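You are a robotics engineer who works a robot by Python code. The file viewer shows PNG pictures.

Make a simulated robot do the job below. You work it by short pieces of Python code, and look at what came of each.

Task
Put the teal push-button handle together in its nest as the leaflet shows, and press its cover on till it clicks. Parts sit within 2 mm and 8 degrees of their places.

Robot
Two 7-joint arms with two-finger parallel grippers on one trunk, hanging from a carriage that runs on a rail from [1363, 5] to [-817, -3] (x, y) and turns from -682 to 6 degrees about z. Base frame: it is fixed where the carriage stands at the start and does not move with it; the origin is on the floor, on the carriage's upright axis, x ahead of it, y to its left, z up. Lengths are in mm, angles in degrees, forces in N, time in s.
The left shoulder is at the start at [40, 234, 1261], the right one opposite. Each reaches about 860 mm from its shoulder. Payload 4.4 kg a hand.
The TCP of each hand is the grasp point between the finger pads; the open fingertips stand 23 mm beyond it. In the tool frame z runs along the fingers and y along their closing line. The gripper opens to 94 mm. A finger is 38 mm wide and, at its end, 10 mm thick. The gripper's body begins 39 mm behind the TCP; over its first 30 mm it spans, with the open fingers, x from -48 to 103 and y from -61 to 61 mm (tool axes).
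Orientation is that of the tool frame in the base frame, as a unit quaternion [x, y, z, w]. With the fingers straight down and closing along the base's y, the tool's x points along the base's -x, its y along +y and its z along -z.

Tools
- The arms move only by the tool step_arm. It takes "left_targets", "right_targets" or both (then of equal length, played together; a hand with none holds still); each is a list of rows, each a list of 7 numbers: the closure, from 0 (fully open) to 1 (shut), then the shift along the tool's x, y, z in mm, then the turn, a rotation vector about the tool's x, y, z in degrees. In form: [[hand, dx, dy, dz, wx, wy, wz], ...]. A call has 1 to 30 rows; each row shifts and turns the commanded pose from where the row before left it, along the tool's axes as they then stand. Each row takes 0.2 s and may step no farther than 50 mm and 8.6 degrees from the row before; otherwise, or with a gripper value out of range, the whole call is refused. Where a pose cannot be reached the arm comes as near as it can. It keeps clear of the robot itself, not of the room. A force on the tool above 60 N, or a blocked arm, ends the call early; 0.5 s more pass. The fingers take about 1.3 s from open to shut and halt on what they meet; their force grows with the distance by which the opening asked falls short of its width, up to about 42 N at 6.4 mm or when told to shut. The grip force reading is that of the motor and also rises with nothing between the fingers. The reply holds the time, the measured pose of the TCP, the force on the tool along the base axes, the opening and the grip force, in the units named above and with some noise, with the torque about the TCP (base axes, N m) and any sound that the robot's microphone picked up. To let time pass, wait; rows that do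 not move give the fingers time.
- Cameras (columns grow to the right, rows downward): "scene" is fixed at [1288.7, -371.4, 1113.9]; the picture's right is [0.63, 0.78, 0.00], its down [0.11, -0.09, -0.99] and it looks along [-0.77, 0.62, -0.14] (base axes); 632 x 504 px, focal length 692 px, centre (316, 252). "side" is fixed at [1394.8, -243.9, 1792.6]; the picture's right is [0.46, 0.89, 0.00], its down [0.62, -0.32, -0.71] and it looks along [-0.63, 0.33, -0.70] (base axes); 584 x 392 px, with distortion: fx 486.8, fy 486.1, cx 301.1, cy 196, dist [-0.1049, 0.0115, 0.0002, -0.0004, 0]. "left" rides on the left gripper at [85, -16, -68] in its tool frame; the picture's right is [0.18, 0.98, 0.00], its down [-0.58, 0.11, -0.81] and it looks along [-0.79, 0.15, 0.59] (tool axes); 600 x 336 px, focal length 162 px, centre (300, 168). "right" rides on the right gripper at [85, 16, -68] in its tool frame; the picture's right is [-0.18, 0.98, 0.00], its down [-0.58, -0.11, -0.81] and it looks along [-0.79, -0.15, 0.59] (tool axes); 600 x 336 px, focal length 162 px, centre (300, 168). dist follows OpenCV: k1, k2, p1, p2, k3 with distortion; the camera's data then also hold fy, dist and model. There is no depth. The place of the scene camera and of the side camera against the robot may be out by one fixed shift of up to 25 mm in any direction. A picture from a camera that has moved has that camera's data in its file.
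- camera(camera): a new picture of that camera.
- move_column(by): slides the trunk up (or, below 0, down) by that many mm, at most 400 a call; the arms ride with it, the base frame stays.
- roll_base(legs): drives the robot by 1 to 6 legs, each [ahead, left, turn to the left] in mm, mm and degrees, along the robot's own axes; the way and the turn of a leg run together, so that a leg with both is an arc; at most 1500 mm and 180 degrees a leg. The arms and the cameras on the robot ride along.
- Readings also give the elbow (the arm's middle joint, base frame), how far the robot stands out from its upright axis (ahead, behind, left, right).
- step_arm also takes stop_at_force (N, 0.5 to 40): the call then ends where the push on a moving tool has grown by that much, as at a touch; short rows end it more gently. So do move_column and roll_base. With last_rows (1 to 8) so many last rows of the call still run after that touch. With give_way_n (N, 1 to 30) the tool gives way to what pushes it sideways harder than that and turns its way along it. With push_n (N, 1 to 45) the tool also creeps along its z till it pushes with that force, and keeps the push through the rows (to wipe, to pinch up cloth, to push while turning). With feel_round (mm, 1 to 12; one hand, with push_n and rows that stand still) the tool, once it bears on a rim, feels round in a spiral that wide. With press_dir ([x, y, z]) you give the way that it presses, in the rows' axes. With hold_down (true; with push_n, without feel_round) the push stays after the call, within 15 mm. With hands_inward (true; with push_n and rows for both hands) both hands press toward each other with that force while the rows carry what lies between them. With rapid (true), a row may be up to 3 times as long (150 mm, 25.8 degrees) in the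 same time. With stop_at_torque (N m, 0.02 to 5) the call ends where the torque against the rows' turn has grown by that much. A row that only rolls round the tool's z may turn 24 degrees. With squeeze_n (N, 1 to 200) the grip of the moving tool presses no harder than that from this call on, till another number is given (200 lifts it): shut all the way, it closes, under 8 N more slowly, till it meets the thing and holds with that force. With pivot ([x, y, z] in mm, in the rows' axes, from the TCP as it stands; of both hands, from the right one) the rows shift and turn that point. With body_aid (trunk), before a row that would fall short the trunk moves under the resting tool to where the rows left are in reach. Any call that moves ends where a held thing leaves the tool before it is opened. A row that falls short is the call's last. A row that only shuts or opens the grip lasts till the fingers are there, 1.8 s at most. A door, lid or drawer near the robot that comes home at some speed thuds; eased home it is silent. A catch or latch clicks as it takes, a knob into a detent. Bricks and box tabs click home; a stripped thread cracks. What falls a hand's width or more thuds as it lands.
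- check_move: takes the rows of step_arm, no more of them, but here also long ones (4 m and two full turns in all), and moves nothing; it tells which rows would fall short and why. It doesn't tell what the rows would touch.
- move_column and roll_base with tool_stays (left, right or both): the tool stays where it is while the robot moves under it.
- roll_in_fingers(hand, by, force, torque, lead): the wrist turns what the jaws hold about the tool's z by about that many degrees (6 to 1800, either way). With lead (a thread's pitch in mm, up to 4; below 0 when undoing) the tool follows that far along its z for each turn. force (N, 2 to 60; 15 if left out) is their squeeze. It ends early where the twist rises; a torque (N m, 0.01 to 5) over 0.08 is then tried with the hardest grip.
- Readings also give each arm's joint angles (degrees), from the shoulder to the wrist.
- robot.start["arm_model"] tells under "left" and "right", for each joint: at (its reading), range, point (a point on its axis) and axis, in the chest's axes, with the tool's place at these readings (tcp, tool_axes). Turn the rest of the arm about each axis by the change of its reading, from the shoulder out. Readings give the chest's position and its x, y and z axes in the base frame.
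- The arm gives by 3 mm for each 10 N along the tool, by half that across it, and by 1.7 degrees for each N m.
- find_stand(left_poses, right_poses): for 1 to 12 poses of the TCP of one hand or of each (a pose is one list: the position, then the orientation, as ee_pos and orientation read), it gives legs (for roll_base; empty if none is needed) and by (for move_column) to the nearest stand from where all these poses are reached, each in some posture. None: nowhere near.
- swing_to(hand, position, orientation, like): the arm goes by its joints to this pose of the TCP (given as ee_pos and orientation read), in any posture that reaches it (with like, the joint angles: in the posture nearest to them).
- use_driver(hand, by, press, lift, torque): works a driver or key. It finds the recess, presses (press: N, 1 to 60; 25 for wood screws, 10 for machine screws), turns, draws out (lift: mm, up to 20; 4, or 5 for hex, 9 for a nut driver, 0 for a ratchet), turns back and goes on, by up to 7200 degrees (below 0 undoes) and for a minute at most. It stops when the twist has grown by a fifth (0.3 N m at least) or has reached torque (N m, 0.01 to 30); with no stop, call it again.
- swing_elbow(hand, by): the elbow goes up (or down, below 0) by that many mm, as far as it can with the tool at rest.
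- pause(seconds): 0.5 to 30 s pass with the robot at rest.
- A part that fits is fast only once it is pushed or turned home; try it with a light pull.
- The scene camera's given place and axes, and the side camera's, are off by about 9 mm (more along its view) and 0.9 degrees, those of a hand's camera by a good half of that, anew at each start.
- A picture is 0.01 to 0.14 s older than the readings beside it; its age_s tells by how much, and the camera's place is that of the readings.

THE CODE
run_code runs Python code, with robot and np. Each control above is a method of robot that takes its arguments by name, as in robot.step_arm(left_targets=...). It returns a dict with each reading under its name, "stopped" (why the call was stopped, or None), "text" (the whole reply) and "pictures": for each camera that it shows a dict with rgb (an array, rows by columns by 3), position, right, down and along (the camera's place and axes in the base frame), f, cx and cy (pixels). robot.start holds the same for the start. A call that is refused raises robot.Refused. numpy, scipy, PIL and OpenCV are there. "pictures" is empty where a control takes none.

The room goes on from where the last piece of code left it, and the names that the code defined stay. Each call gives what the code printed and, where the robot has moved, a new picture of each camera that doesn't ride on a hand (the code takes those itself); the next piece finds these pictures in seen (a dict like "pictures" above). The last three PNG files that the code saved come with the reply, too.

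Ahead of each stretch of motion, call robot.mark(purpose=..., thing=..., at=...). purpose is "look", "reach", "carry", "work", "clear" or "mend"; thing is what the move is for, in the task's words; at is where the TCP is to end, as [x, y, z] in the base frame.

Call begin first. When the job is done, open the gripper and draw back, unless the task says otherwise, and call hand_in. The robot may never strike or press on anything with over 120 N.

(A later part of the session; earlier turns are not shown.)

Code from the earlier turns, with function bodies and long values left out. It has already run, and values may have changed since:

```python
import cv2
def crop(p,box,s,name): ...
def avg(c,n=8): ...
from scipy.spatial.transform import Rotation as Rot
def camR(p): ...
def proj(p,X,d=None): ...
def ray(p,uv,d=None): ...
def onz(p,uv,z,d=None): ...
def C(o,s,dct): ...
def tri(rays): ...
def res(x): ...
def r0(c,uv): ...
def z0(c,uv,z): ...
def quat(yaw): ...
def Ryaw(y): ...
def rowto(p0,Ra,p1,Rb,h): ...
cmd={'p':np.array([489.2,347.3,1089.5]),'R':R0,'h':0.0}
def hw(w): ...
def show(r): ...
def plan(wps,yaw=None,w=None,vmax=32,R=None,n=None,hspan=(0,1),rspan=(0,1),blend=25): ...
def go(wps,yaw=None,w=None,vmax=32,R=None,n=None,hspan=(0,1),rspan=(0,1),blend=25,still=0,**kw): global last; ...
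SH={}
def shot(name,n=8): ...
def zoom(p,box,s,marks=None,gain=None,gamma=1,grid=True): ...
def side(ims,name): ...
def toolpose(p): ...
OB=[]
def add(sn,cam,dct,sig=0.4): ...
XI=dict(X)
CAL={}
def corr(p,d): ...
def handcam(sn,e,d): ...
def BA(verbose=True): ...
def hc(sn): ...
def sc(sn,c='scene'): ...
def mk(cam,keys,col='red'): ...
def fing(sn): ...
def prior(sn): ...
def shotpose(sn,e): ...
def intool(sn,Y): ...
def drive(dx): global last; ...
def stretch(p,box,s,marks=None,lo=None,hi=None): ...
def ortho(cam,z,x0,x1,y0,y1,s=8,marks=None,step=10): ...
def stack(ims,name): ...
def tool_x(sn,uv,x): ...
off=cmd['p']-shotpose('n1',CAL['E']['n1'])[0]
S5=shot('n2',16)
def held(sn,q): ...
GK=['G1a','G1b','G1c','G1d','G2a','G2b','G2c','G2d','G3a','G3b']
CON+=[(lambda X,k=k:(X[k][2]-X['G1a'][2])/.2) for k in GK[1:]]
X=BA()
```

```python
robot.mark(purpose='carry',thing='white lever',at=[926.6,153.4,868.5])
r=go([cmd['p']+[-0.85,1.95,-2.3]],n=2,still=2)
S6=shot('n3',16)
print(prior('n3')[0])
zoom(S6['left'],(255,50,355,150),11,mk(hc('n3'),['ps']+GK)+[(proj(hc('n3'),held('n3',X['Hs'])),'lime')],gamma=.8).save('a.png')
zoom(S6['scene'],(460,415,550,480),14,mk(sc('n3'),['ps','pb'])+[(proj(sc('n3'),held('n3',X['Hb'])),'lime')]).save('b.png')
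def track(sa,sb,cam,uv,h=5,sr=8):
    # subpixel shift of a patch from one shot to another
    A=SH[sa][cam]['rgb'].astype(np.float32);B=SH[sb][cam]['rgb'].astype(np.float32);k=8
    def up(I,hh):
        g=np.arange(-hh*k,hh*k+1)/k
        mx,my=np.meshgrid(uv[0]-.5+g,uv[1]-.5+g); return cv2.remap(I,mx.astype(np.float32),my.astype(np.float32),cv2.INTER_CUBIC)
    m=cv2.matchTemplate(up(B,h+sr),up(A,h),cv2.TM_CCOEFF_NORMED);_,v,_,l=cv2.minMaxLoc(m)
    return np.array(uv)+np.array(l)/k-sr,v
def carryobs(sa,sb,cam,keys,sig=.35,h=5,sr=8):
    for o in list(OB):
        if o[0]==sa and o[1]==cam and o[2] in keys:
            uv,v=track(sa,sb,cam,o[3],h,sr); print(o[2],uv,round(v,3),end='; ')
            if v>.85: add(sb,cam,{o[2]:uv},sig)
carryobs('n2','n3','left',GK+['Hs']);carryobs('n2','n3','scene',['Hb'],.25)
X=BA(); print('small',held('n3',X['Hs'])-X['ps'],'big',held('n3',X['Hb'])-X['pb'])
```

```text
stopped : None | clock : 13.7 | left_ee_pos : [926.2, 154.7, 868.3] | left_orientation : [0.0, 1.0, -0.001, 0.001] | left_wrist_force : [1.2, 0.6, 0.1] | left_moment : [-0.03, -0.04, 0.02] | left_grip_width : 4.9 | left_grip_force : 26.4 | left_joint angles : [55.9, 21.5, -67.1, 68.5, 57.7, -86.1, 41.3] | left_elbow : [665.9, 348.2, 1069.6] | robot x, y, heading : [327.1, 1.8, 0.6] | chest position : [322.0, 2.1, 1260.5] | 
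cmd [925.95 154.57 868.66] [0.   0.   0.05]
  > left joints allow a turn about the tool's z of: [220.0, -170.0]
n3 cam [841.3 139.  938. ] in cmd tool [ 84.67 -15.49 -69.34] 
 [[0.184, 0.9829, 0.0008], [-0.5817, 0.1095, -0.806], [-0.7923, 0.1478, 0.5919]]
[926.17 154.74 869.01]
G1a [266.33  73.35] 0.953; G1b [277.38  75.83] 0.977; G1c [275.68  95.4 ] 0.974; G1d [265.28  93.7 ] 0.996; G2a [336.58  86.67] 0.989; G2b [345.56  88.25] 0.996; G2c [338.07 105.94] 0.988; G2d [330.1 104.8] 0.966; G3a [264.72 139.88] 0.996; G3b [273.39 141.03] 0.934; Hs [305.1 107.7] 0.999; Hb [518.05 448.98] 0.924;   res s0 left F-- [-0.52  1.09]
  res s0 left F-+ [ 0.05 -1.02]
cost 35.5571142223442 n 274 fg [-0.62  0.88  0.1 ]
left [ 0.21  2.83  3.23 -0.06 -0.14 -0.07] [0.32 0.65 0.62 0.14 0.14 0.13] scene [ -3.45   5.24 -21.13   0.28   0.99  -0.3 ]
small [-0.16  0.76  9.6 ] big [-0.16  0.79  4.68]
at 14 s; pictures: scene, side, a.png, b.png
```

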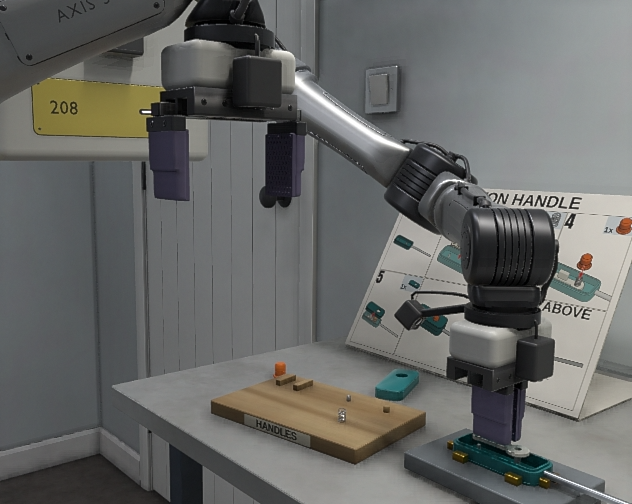

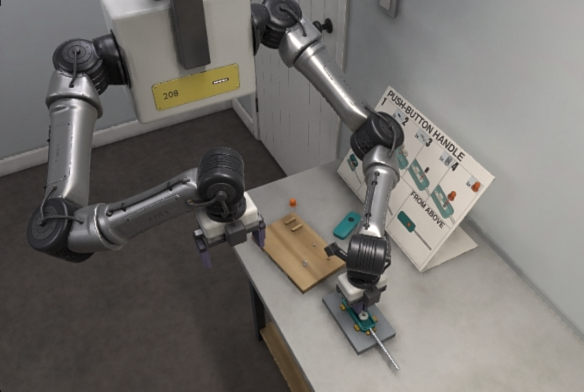

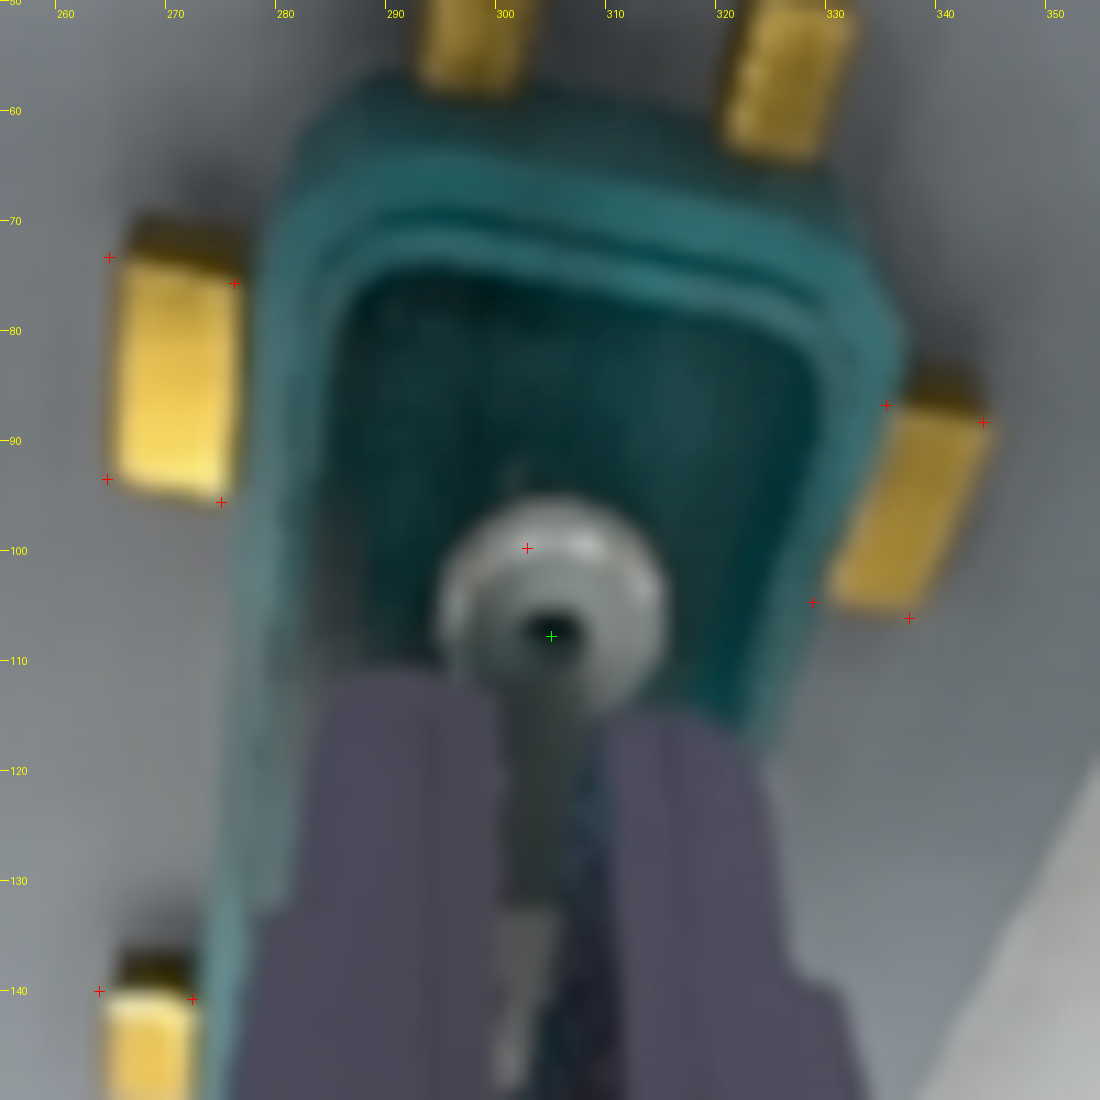

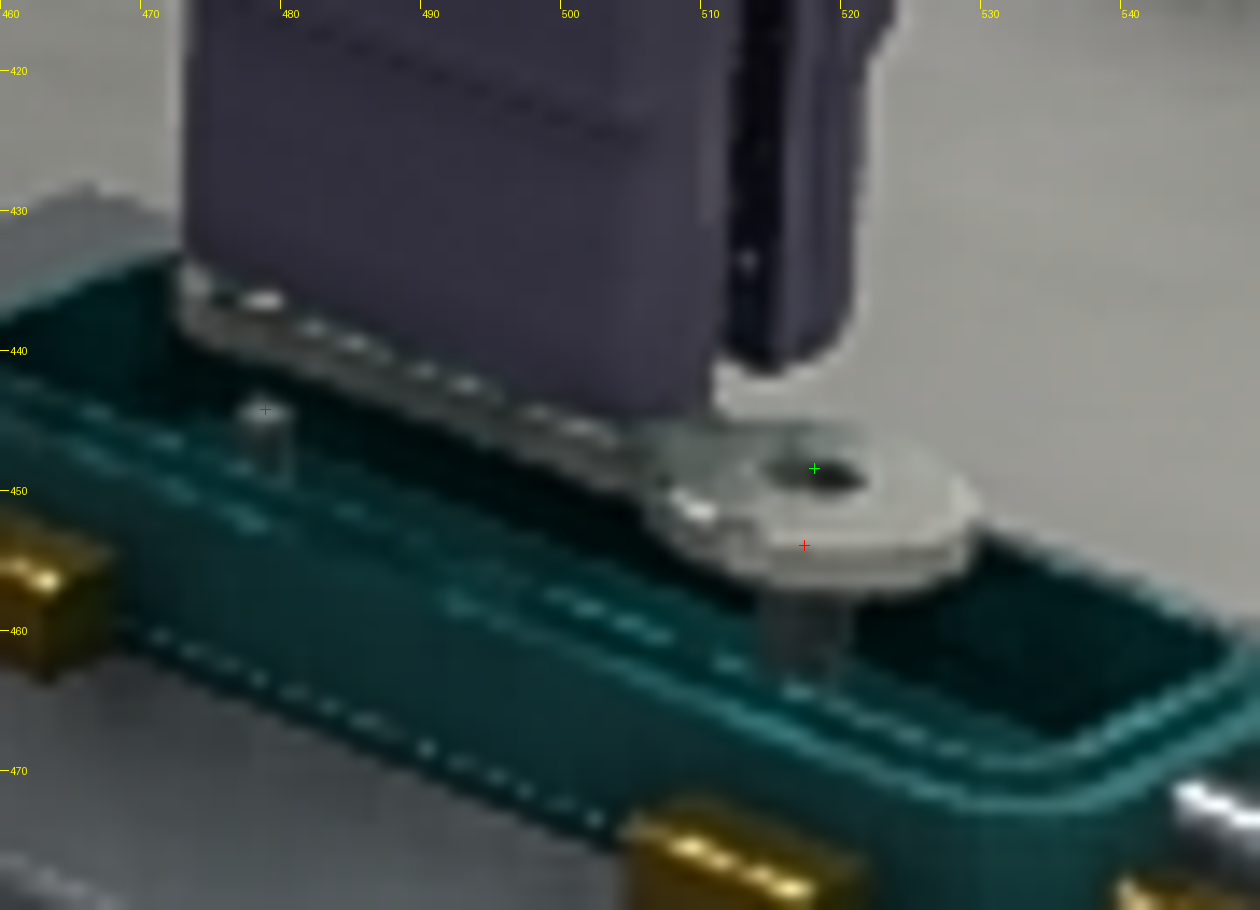

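```python
robot.mark(purpose='carry',thing='white lever',at=[926.6,153.4,859])
p=cmd['p'].copy()
r=go([p+[0.1,-0.65,-1.2],p+[0.1,-0.65,-9.8]],n=8,blend=0.5,still=2,stop_at_force=4)
S7=shot('n4',16)
print(prior('n4')[0])
zoom(S7['left'],(255,50,355,150),11,mk(hc('n4'),['ps']+GK)+[(proj(hc('n4'),held('n4',X['Hs'])),'lime')],gamma=.8).save('a.png')
zoom(S7['scene'],(460,415,550,480),14,mk(sc('n4'),['ps','pb'])+[(proj(sc('n4'),held('n4',X['Hb'])),'lime')]).save('b.png')
```

```text
stopped : None | clock : 15.9 | left_ee_pos : [927.7, 154.2, 859.0] | left_orientation : [0.0, 1.0, -0.001, 0.001] | left_wrist_force : [-0.5, 0.2, 0.6] | left_moment : [0.0, 0.01, -0.01] | left_grip_width : 4.9 | left_grip_force : 25.6 | left_joint angles : [55.4, 21.0, -67.3, 67.1, 57.2, -85.0, 40.7] | left_elbow : [664.4, 341.9, 1064.2] | robot x, y, heading : [327.1, 1.8, 0.6] | chest position : [322.0, 2.1, 1260.5] | 
cmd [926.05 153.92 858.86] [0.   0.   0.05]
  > left joints allow a turn about the tool's z of: [220.0, -170.0]
n4 cam [842.3 138.2 927.7] in cmd tool [ 83.77 -15.64 -68.84] 
 [[0.1836, 0.983, 0.0004], [-0.581, 0.1088, -0.8066], [-0.7929, 0.1479, 0.5911]]
[927.06 154.09 859.24]
at 16 s; pictures: scene, side, a.png, b.png
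```

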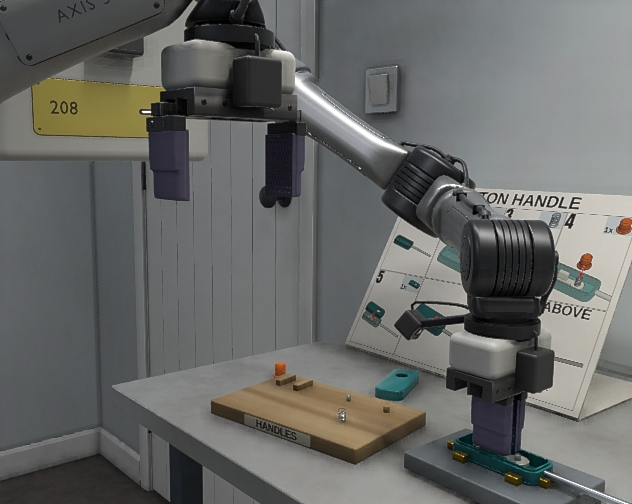

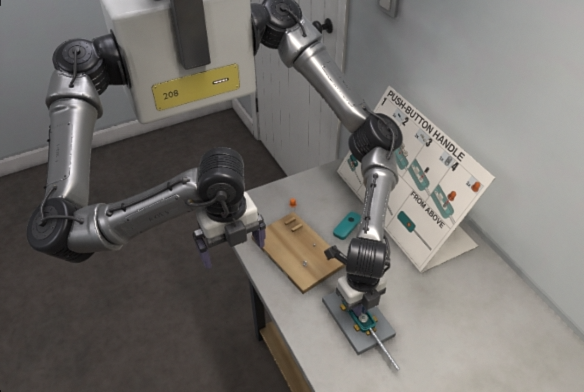

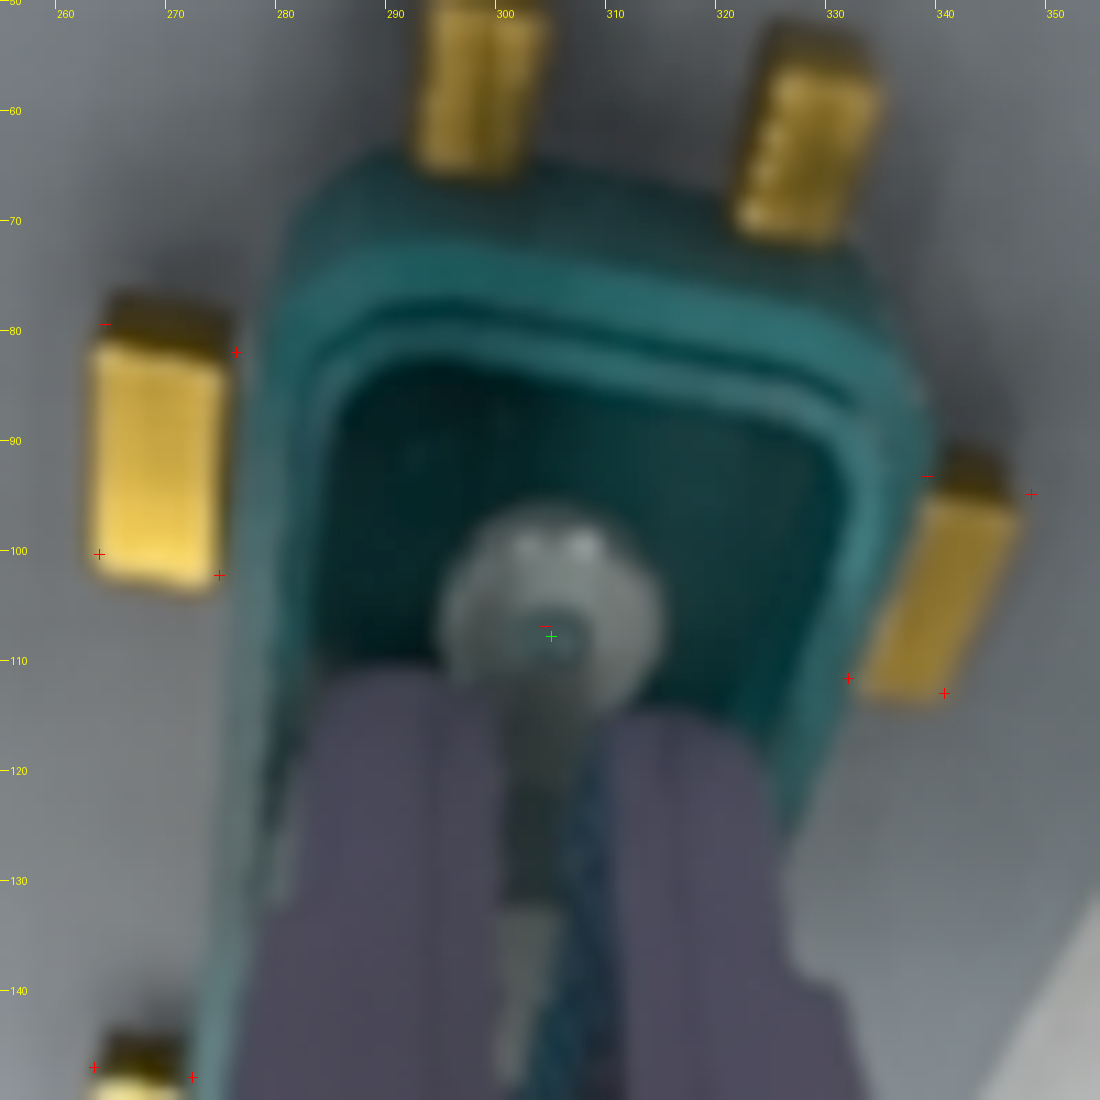

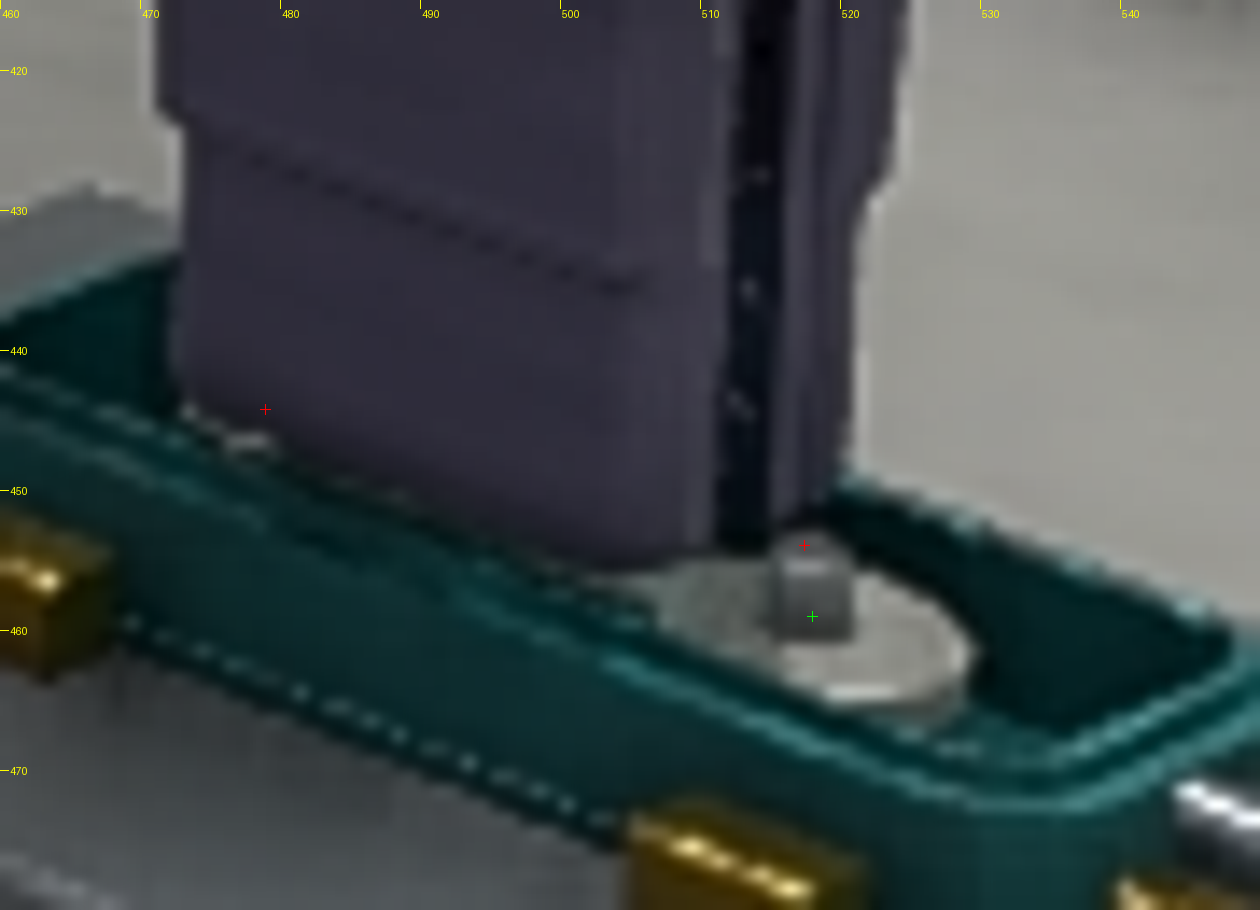

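```python
robot.mark(purpose='clear',thing='white lever',at=[926.6,153.4,859])
r=go([cmd['p']],w=9.5,n=1,still=2)
S8=shot('n5',16)
zoom(S8['left'],(255,50,355,150),11,gamma=.8).save('a.png')
zoom(S8['scene'],(460,415,550,480),14,mk(sc('n5'),['ps','pb'])).save('b.png')
side([stretch(S8['scene'],(325,395,360,430),20),stretch(S8['side'],(295,252,317,274),30)],'c.png')
```

```text
stopped : None | clock : 17.1 | left_ee_pos : [927.7, 154.2, 859.1] | left_orientation : [-0.002, 1.0, 0.0, 0.001] | left_wrist_force : [-0.7, -0.4, -0.5] | left_moment : [0.04, 0.01, -0.01] | left_grip_width : 9.9 | left_grip_force : 0.0 | left_joint angles : [55.3, 21.0, -67.2, 67.1, 57.2, -85.0, 40.9] | left_elbow : [664.4, 341.9, 1064.2] | robot x, y, heading : [327.1, 1.8, 0.6] | chest position : [322.0, 2.1, 1260.5] | 
cmd [926.05 153.92 858.86] [0.   0.   0.05]
  > left joints allow a turn about the tool's z of: [220.0, -170.0]
n5 cam [840.7 138.2 928.2] in cmd tool [ 85.37 -15.64 -69.34] 
 [[0.1883, 0.9821, 0.0014], [-0.5785, 0.1121, -0.8079], [-0.7936, 0.1513, 0.5893]]
at 17 s; pictures: scene, side, a.png, b.png, c.png
```

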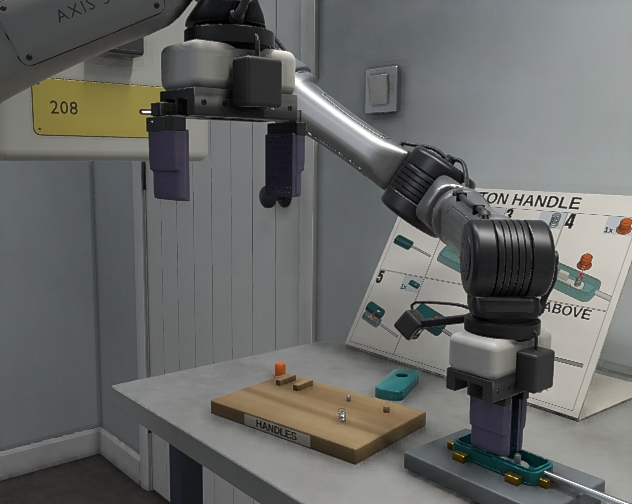

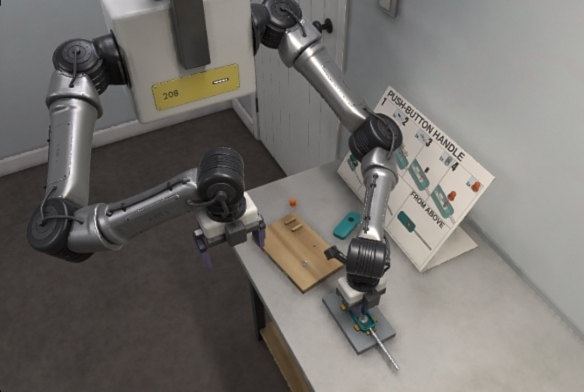

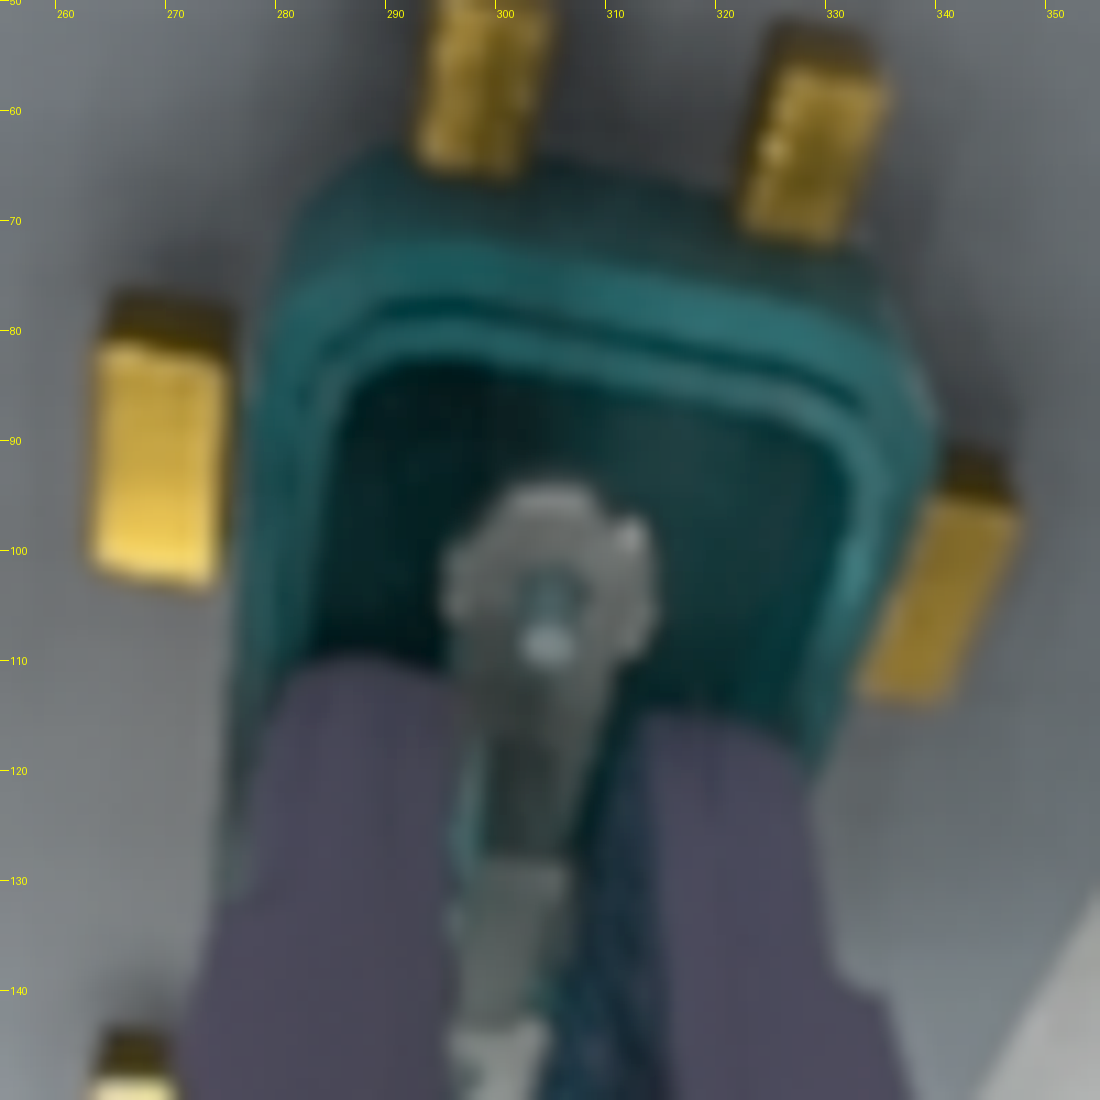

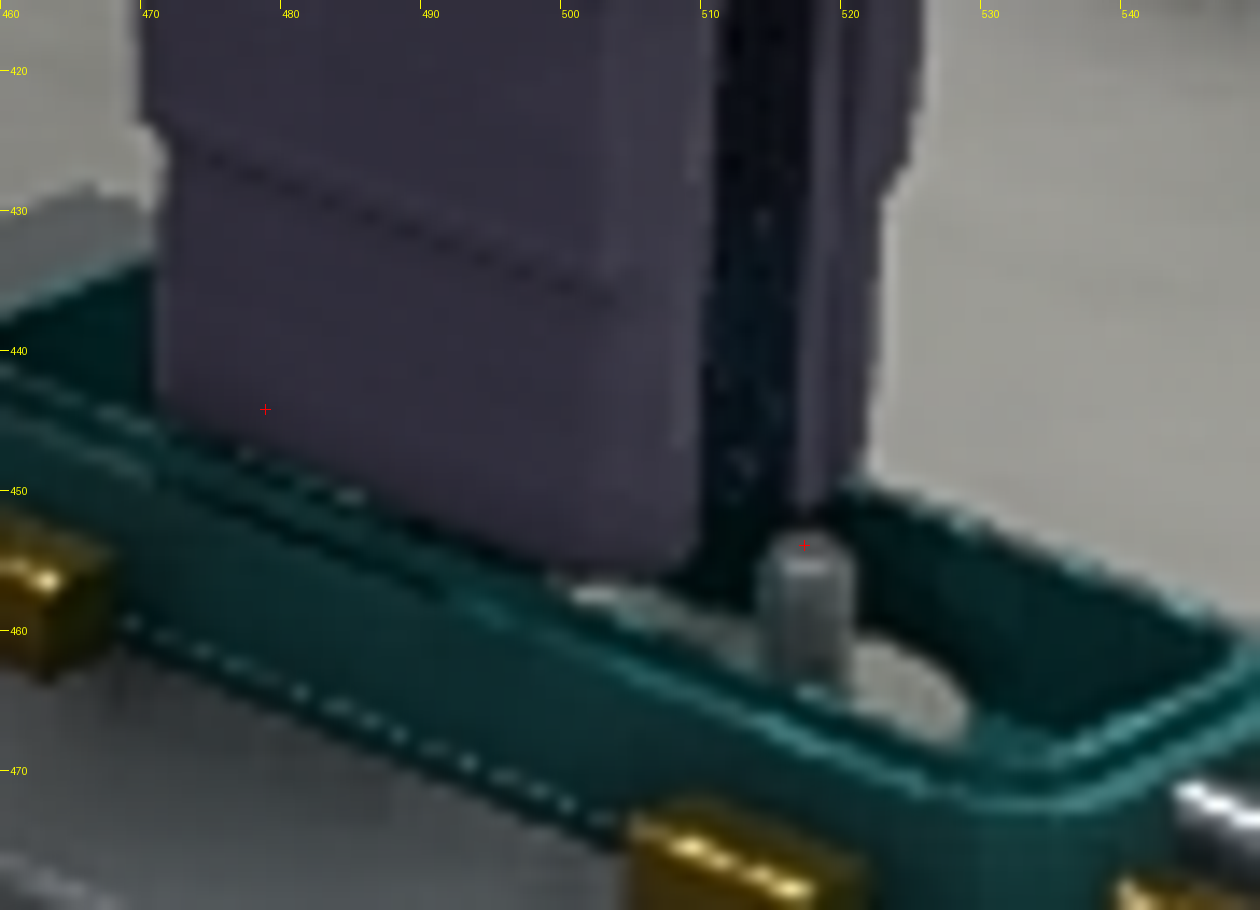

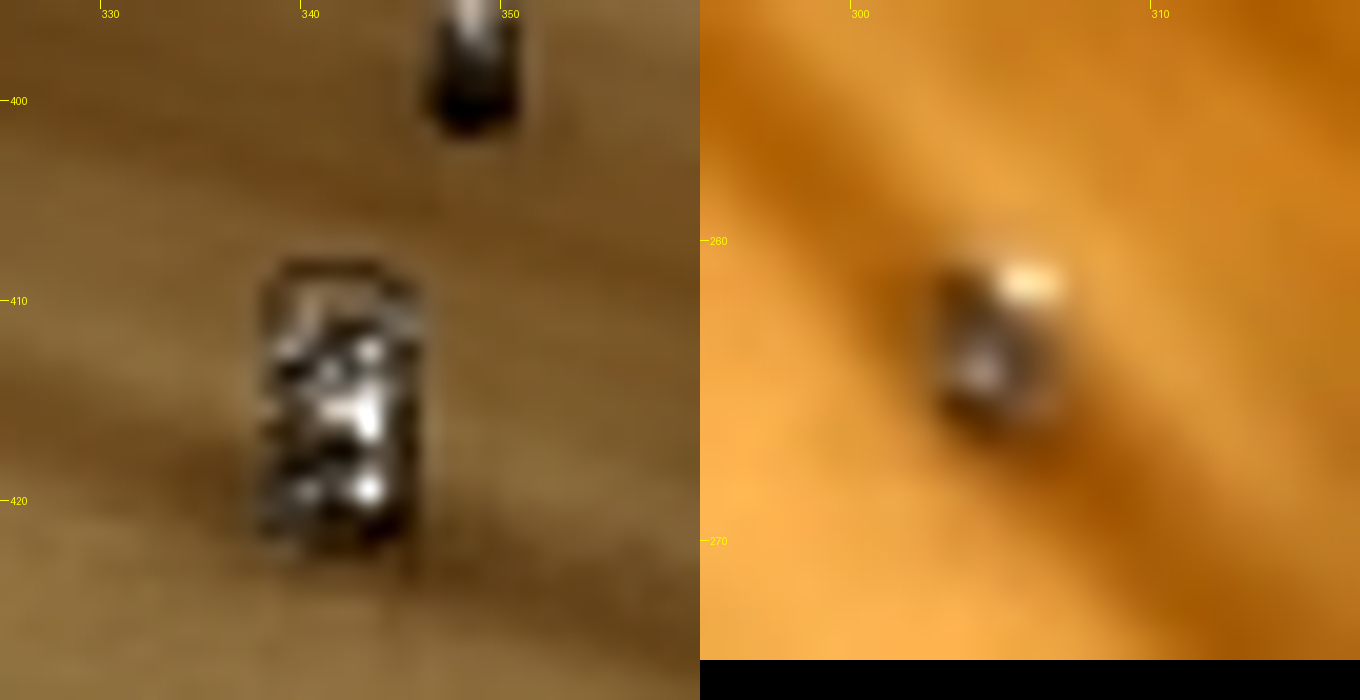

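```python
robot.mark(purpose='clear',thing='white lever',at=[926.6,153.4,919])
z_0=last['chest position'][2]
r=robot.move_column(by=60); last=r
cmd['p']=cmd['p']+[0,0,60]; show(r)
S9=shot('n6',16)
zoom(S9['left'],(250,20,370,140),9,mk(hc('n6'),['ps','pb']+GK),gamma=.8).save('a.png')
zoom(S9['scene'],(445,415,560,490),12,mk(sc('n6'),['ps','pb'])).save('b.png')
# elbow forecast by a least-norm model
am=robot.start['arm_model']['left']
def fk(q):
    Rr=np.eye(3);t=np.zeros(3);pts=[];ax=[]
    for i in range(7):
        a=Rr@np.array(am['axis'][i]);p=Rr@np.array(am['point'][i])+t;pts.append(p);ax.append(a)
        Q=Rot.from_rotvec(a/np.linalg.norm(a)*np.radians(q[i]-am['at'][i])).as_matrix();Rr=Q@Rr;t=Q@(t-p)+p
    return Rr@np.array(am['tcp'])+t,Rr@np.array(am['tool_axes']).T,np.array(pts),np.array(ax)
def forecast(q,chest,goals):
    q=np.array(q,float);chest=np.array(chest,float)
    for g,yaw in goals:
        for it in range(300):
            p,Rm,pts,ax=fk(q);e=np.r_[np.array(g)-chest-p,200*(Ryaw(yaw)*Rot.from_matrix(Rm).inv()).as_rotvec()]
            if np.linalg.norm(e)<.1:break
            J=np.r_[np.cross(ax,p-pts).T,200*ax.T];q+=np.degrees(np.linalg.pinv(J)@(e*min(1,8/np.linalg.norm(e))))
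        el=pts[3]+chest;print(g,'elbow',el,'to leaflet plane',((366+(el[2]-802)*.585)-el[1])*.863,'q',q)
forecast(r['left_joint angles'],r['chest position'],[([927,154,919],0),([755,113,900],0),([755,113,848],0),([955,153,880],0),([955,153,860],0)])
```

```text
stopped : None | clock : 18.4 | left_ee_pos : [924.2, 153.3, 916.3] | left_orientation : [-0.002, 1.0, 0.0, 0.0] | left_wrist_force : [-0.2, -0.5, -0.2] | left_moment : [0.03, -0.03, -0.01] | left_grip_width : 9.9 | left_grip_force : 0.0 | left_joint angles : [55.6, 21.1, -68.1, 67.0, 57.7, -84.4, 41.1] | left_elbow : [666.7, 345.8, 1127.4] | robot x, y, heading : [327.0, 1.8, 0.6] | chest position : [322.7, 0.9, 1320.2] | 
cmd [926.05 153.92 918.86] [0.   0.   0.05]
n6 cam [841.1 138.6 985.6] in cmd tool [ 84.97 -15.24 -66.74] 
 [[0.186, 0.9825, 0.0006], [-0.5812, 0.1106, -0.8062], [-0.7922, 0.1496, 0.5916]]
[927, 154, 919] elbow [ 666.1   345.57 1127.89] to leaflet plane 182.1599386110527 q [ 55.75  21.5  -67.95  67.19  57.91 -84.66  40.98]
[755, 113, 900] elbow [ 600.57  400.67 1080.9 ] to leaflet plane 110.88875110377079 q [ 43.19  30.66 -72.08 103.2   49.96 -90.23  65.98]
[755, 113, 848] elbow [ 590.62  390.37 1064.86] to leaflet plane 111.67246693092758 q [ 40.3   28.97 -74.04  96.31  46.66 -84.1   63.39]
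[955, 153, 880] elbow [ 676.8   303.31 1125.49] to leaflet plane 217.42293640139602 q [ 56.44  14.88 -68.75  50.78  57.81 -78.1   33.18]
[955, 153, 860] elbow [ 675.57  291.94 1119.96] to leaflet plane 224.43669369005687 q [ 55.65  13.13 -69.01  46.46  57.52 -75.48  31.29]
at 18 s; pictures: scene, side, a.png, b.png
```

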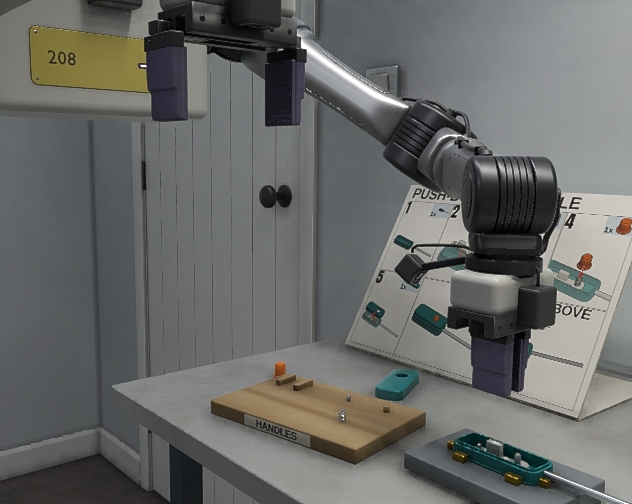

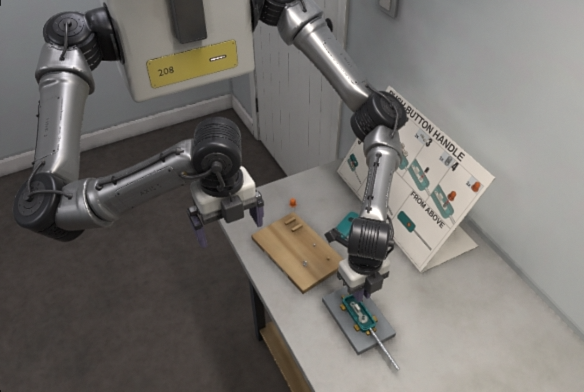

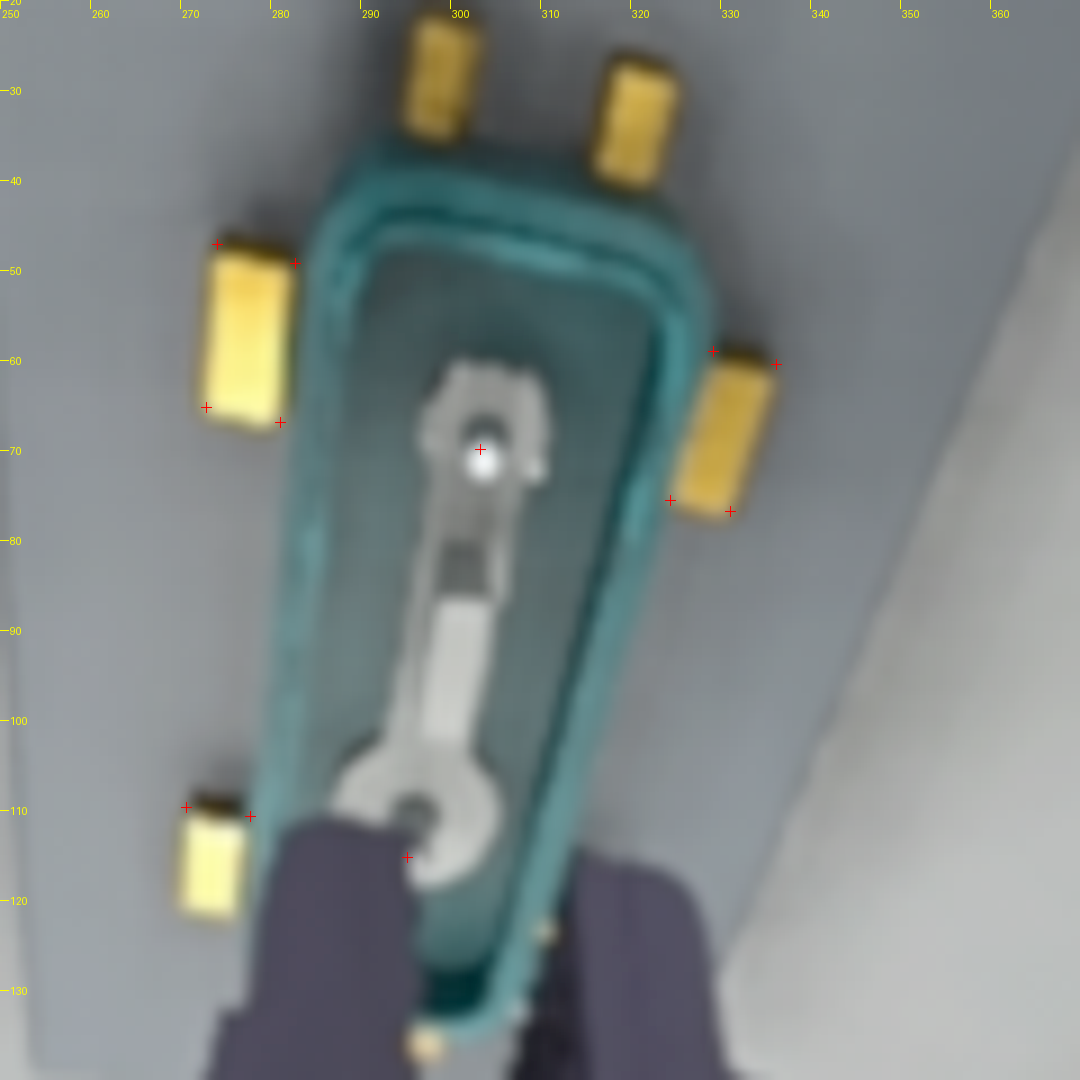

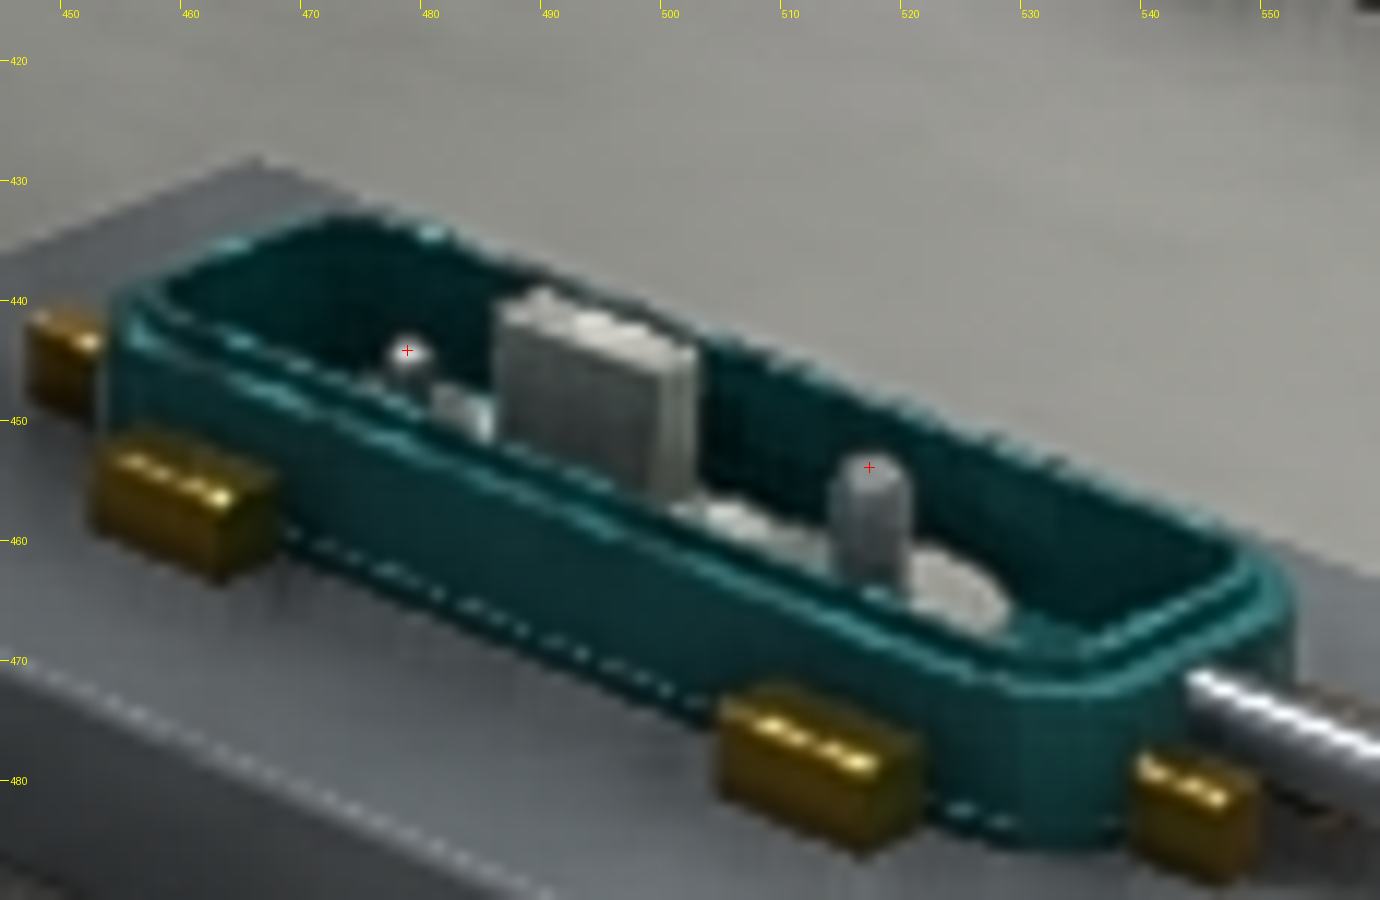

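```python
add('n6','left',C((250,20),9,dict(ps=(484,463),G1a=(213,249),G1b=(295,264),G1c=(280,429),G1d=(202,415),G2a=(715,356),G2b=(779,369),G2c=(728,519),G2d=(671,507),G3a=(188,811),G3b=(247,820))),.45)
add('n5','left',C((255,50),11,dict(ps=(548,645),G1a=(95,341),G1b=(229,364),G1c=(215,595),G1d=(90,572),G2a=(925,493),G2b=(1023,511),G2c=(940,708),G2d=(853,692))),.45)
cmd['p']=np.array([925.6,153.8,917.6])
robot.mark(purpose='reach',thing='spring',at=[755,113,880])
r=go([[775,117,905],[755,113,880]],yaw=0,w=24,blend=40,still=1)
Sa=shot('p1',16)
zoom(Sa['left'],(255,50,355,150),11,mk(hc('p1'),['spr']),gamma=.8).save('a.png')
zoom(Sa['scene'],(310,360,390,435),12,mk(sc('p1'),['spr'])+[(proj(sc('p1'),q),'lime') for q in fing('p1')]).save('b.png')
```

```text
stopped : None | clock : 20.5 | left_ee_pos : [755.9, 112.3, 879.9] | left_orientation : [-0.003, 1.0, 0.001, 0.002] | left_wrist_force : [0.8, -0.1, -0.6] | left_moment : [-0.02, -0.04, -0.02] | left_grip_width : 23.8 | left_grip_force : 0.0 | left_joint angles : [41.9, 29.5, -72.7, 100.5, 48.1, -88.1, 65.1] | left_elbow : [594.1, 396.7, 1074.7] | robot x, y, heading : [327.1, 1.8, 0.6] | chest position : [323.5, 0.4, 1319.4] | 
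cmd [755. 113. 880.] [0. 0. 0.]
  > left joints allow a turn about the tool's z of: [260.0, -160.0]
p1 cam [671.5  95.6 947.8] in cmd tool [ 83.5 -17.4 -67.8] 
 [[0.1889, 0.982, -0.0002], [-0.5787, 0.1111, -0.8079], [-0.7934, 0.1527, 0.5893]]
at 21 s; pictures: scene, side, a.png, b.png
```

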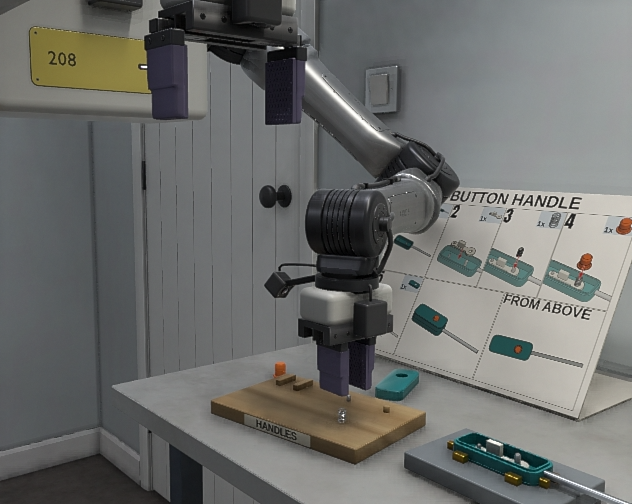

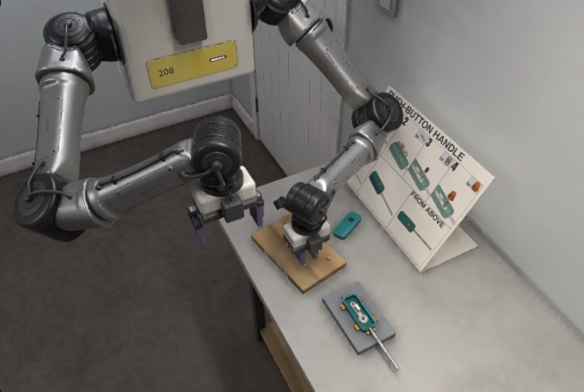

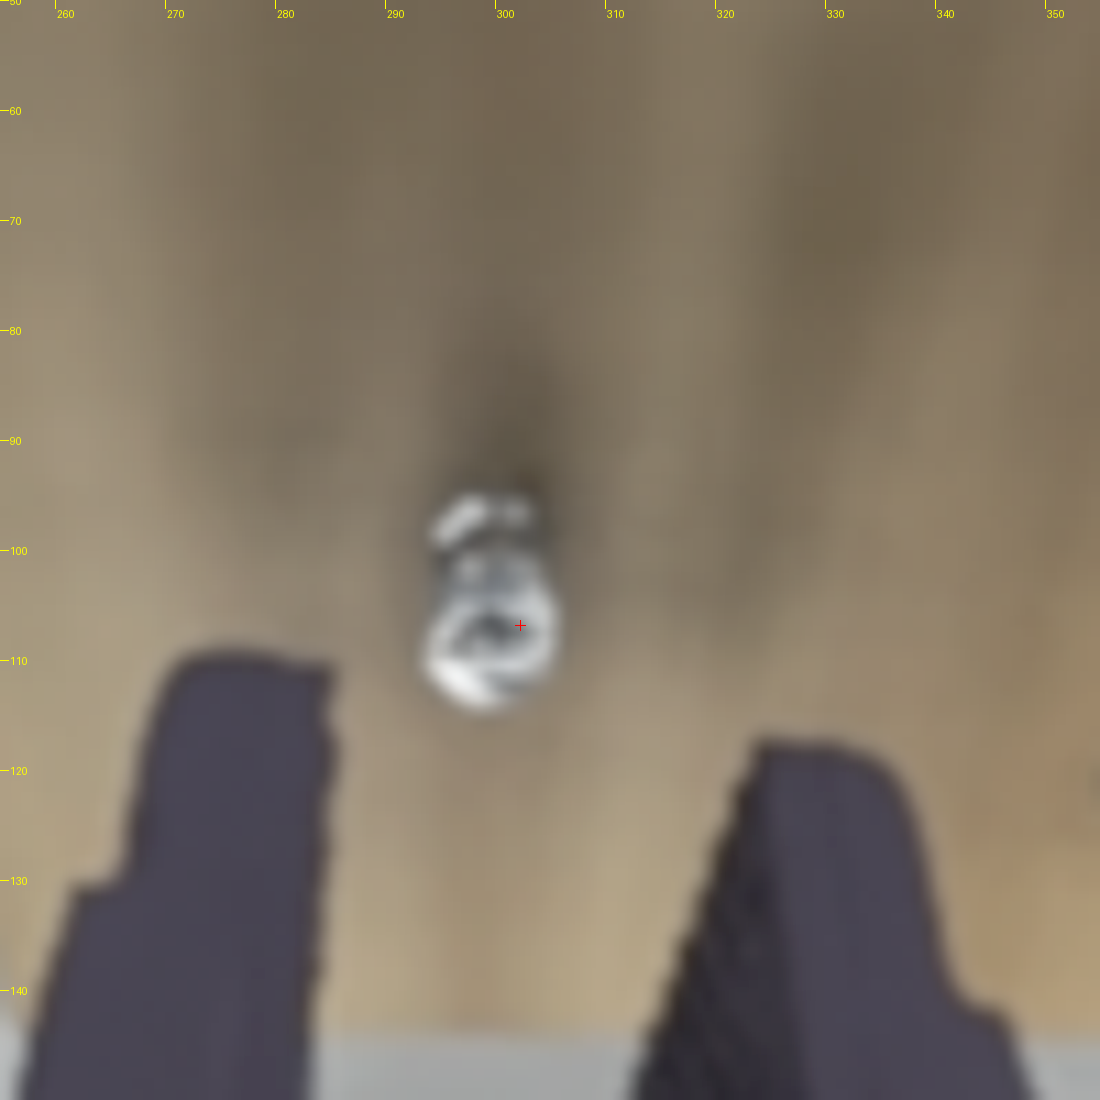

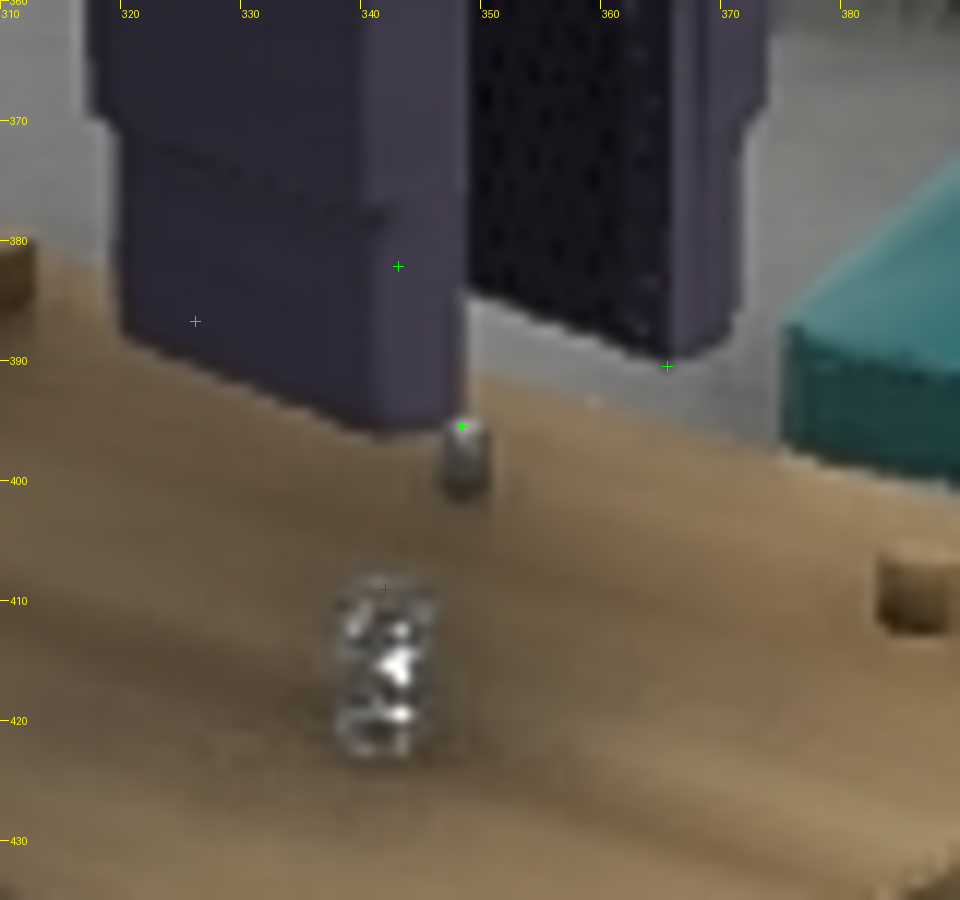

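```python
OB[:]=[o for o in OB if not (o[2]=='spr' and o[1]=='scene')]
add('p1','left',{'spr':(299.5,109.3),'sprb':(299.4,99.6)},.4)
add('p1','scene',{'spr':(342.0,409.7),'sprb':(341.8,421.5)},.4)
add('p1','scene',C((310,360),12,{'F-+':(670,362),'F--':(466,424)}),.5)
add('p1','left',C((255,50),11,{'F+-':(336,663),'F++':(758,735)}),.5)
XI['sprb']=np.array([751,111,817.])
CON+=[lambda X:(X['sprb'][0]-X['spr'][0])/.3,lambda X:(X['sprb'][1]-X['spr'][1])/.3,lambda X:(X['sprb'][2]-X['A'][2]-.3)/.5]
X=BA()
for k in ['spr','sprb','ps','pb','A','pin','peg','btn','cov']: print(k,X[k],CAL['sd'][3][k])
print(shotpose('p1',CAL['E']['p1'])[0],intool('p1',X['spr']))
zoom(Sa['left'],(0,0,600,336),2.3,mk(hc('p1'),['spr','sprb','pin','peg','A','B','C','D','cov','btn']),gamma=.8).save('a.png')
```

```text
res s0 left F-- [-0.52  1.17]
  res s0 left F-+ [-0.   -0.94]
  res l1 left F-+ [0.02 0.73]
cost 47.356790009147005 n 331 fg [-0.58  0.9   0.1 ]
left [ 0.26  2.74  3.11 -0.08 -0.15 -0.08] [0.3  0.64 0.61 0.14 0.13 0.13] scene [ -3.34   4.86 -21.36   0.25   0.98  -0.3 ]
spr [751.64 111.32 831.84] [0.5  0.47 0.86]
sprb [751.65 111.28 817.64] [0.51 0.47 0.84]
ps [907.02 153.45 832.17] [0.34 0.33 0.83]
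pb [950.84 153.31 837.34] [0.4  0.41 0.84]
A [601.32  32.95 816.97] [0.54 0.54 0.81]
pin [708.   161.48 825.44] [0.56 0.5  0.85]
peg [761.84 171.8  823.59] [0.7  0.66 0.89]
btn [536.36 186.16 819.12] [0.65 0.64 0.96]
cov [670.57 294.73 814.22] [0.66 0.7  0.94]
[755.72 112.69 880.1 ] [ 4.2  -1.41 48.24]
at 21 s; pictures: a.png
```

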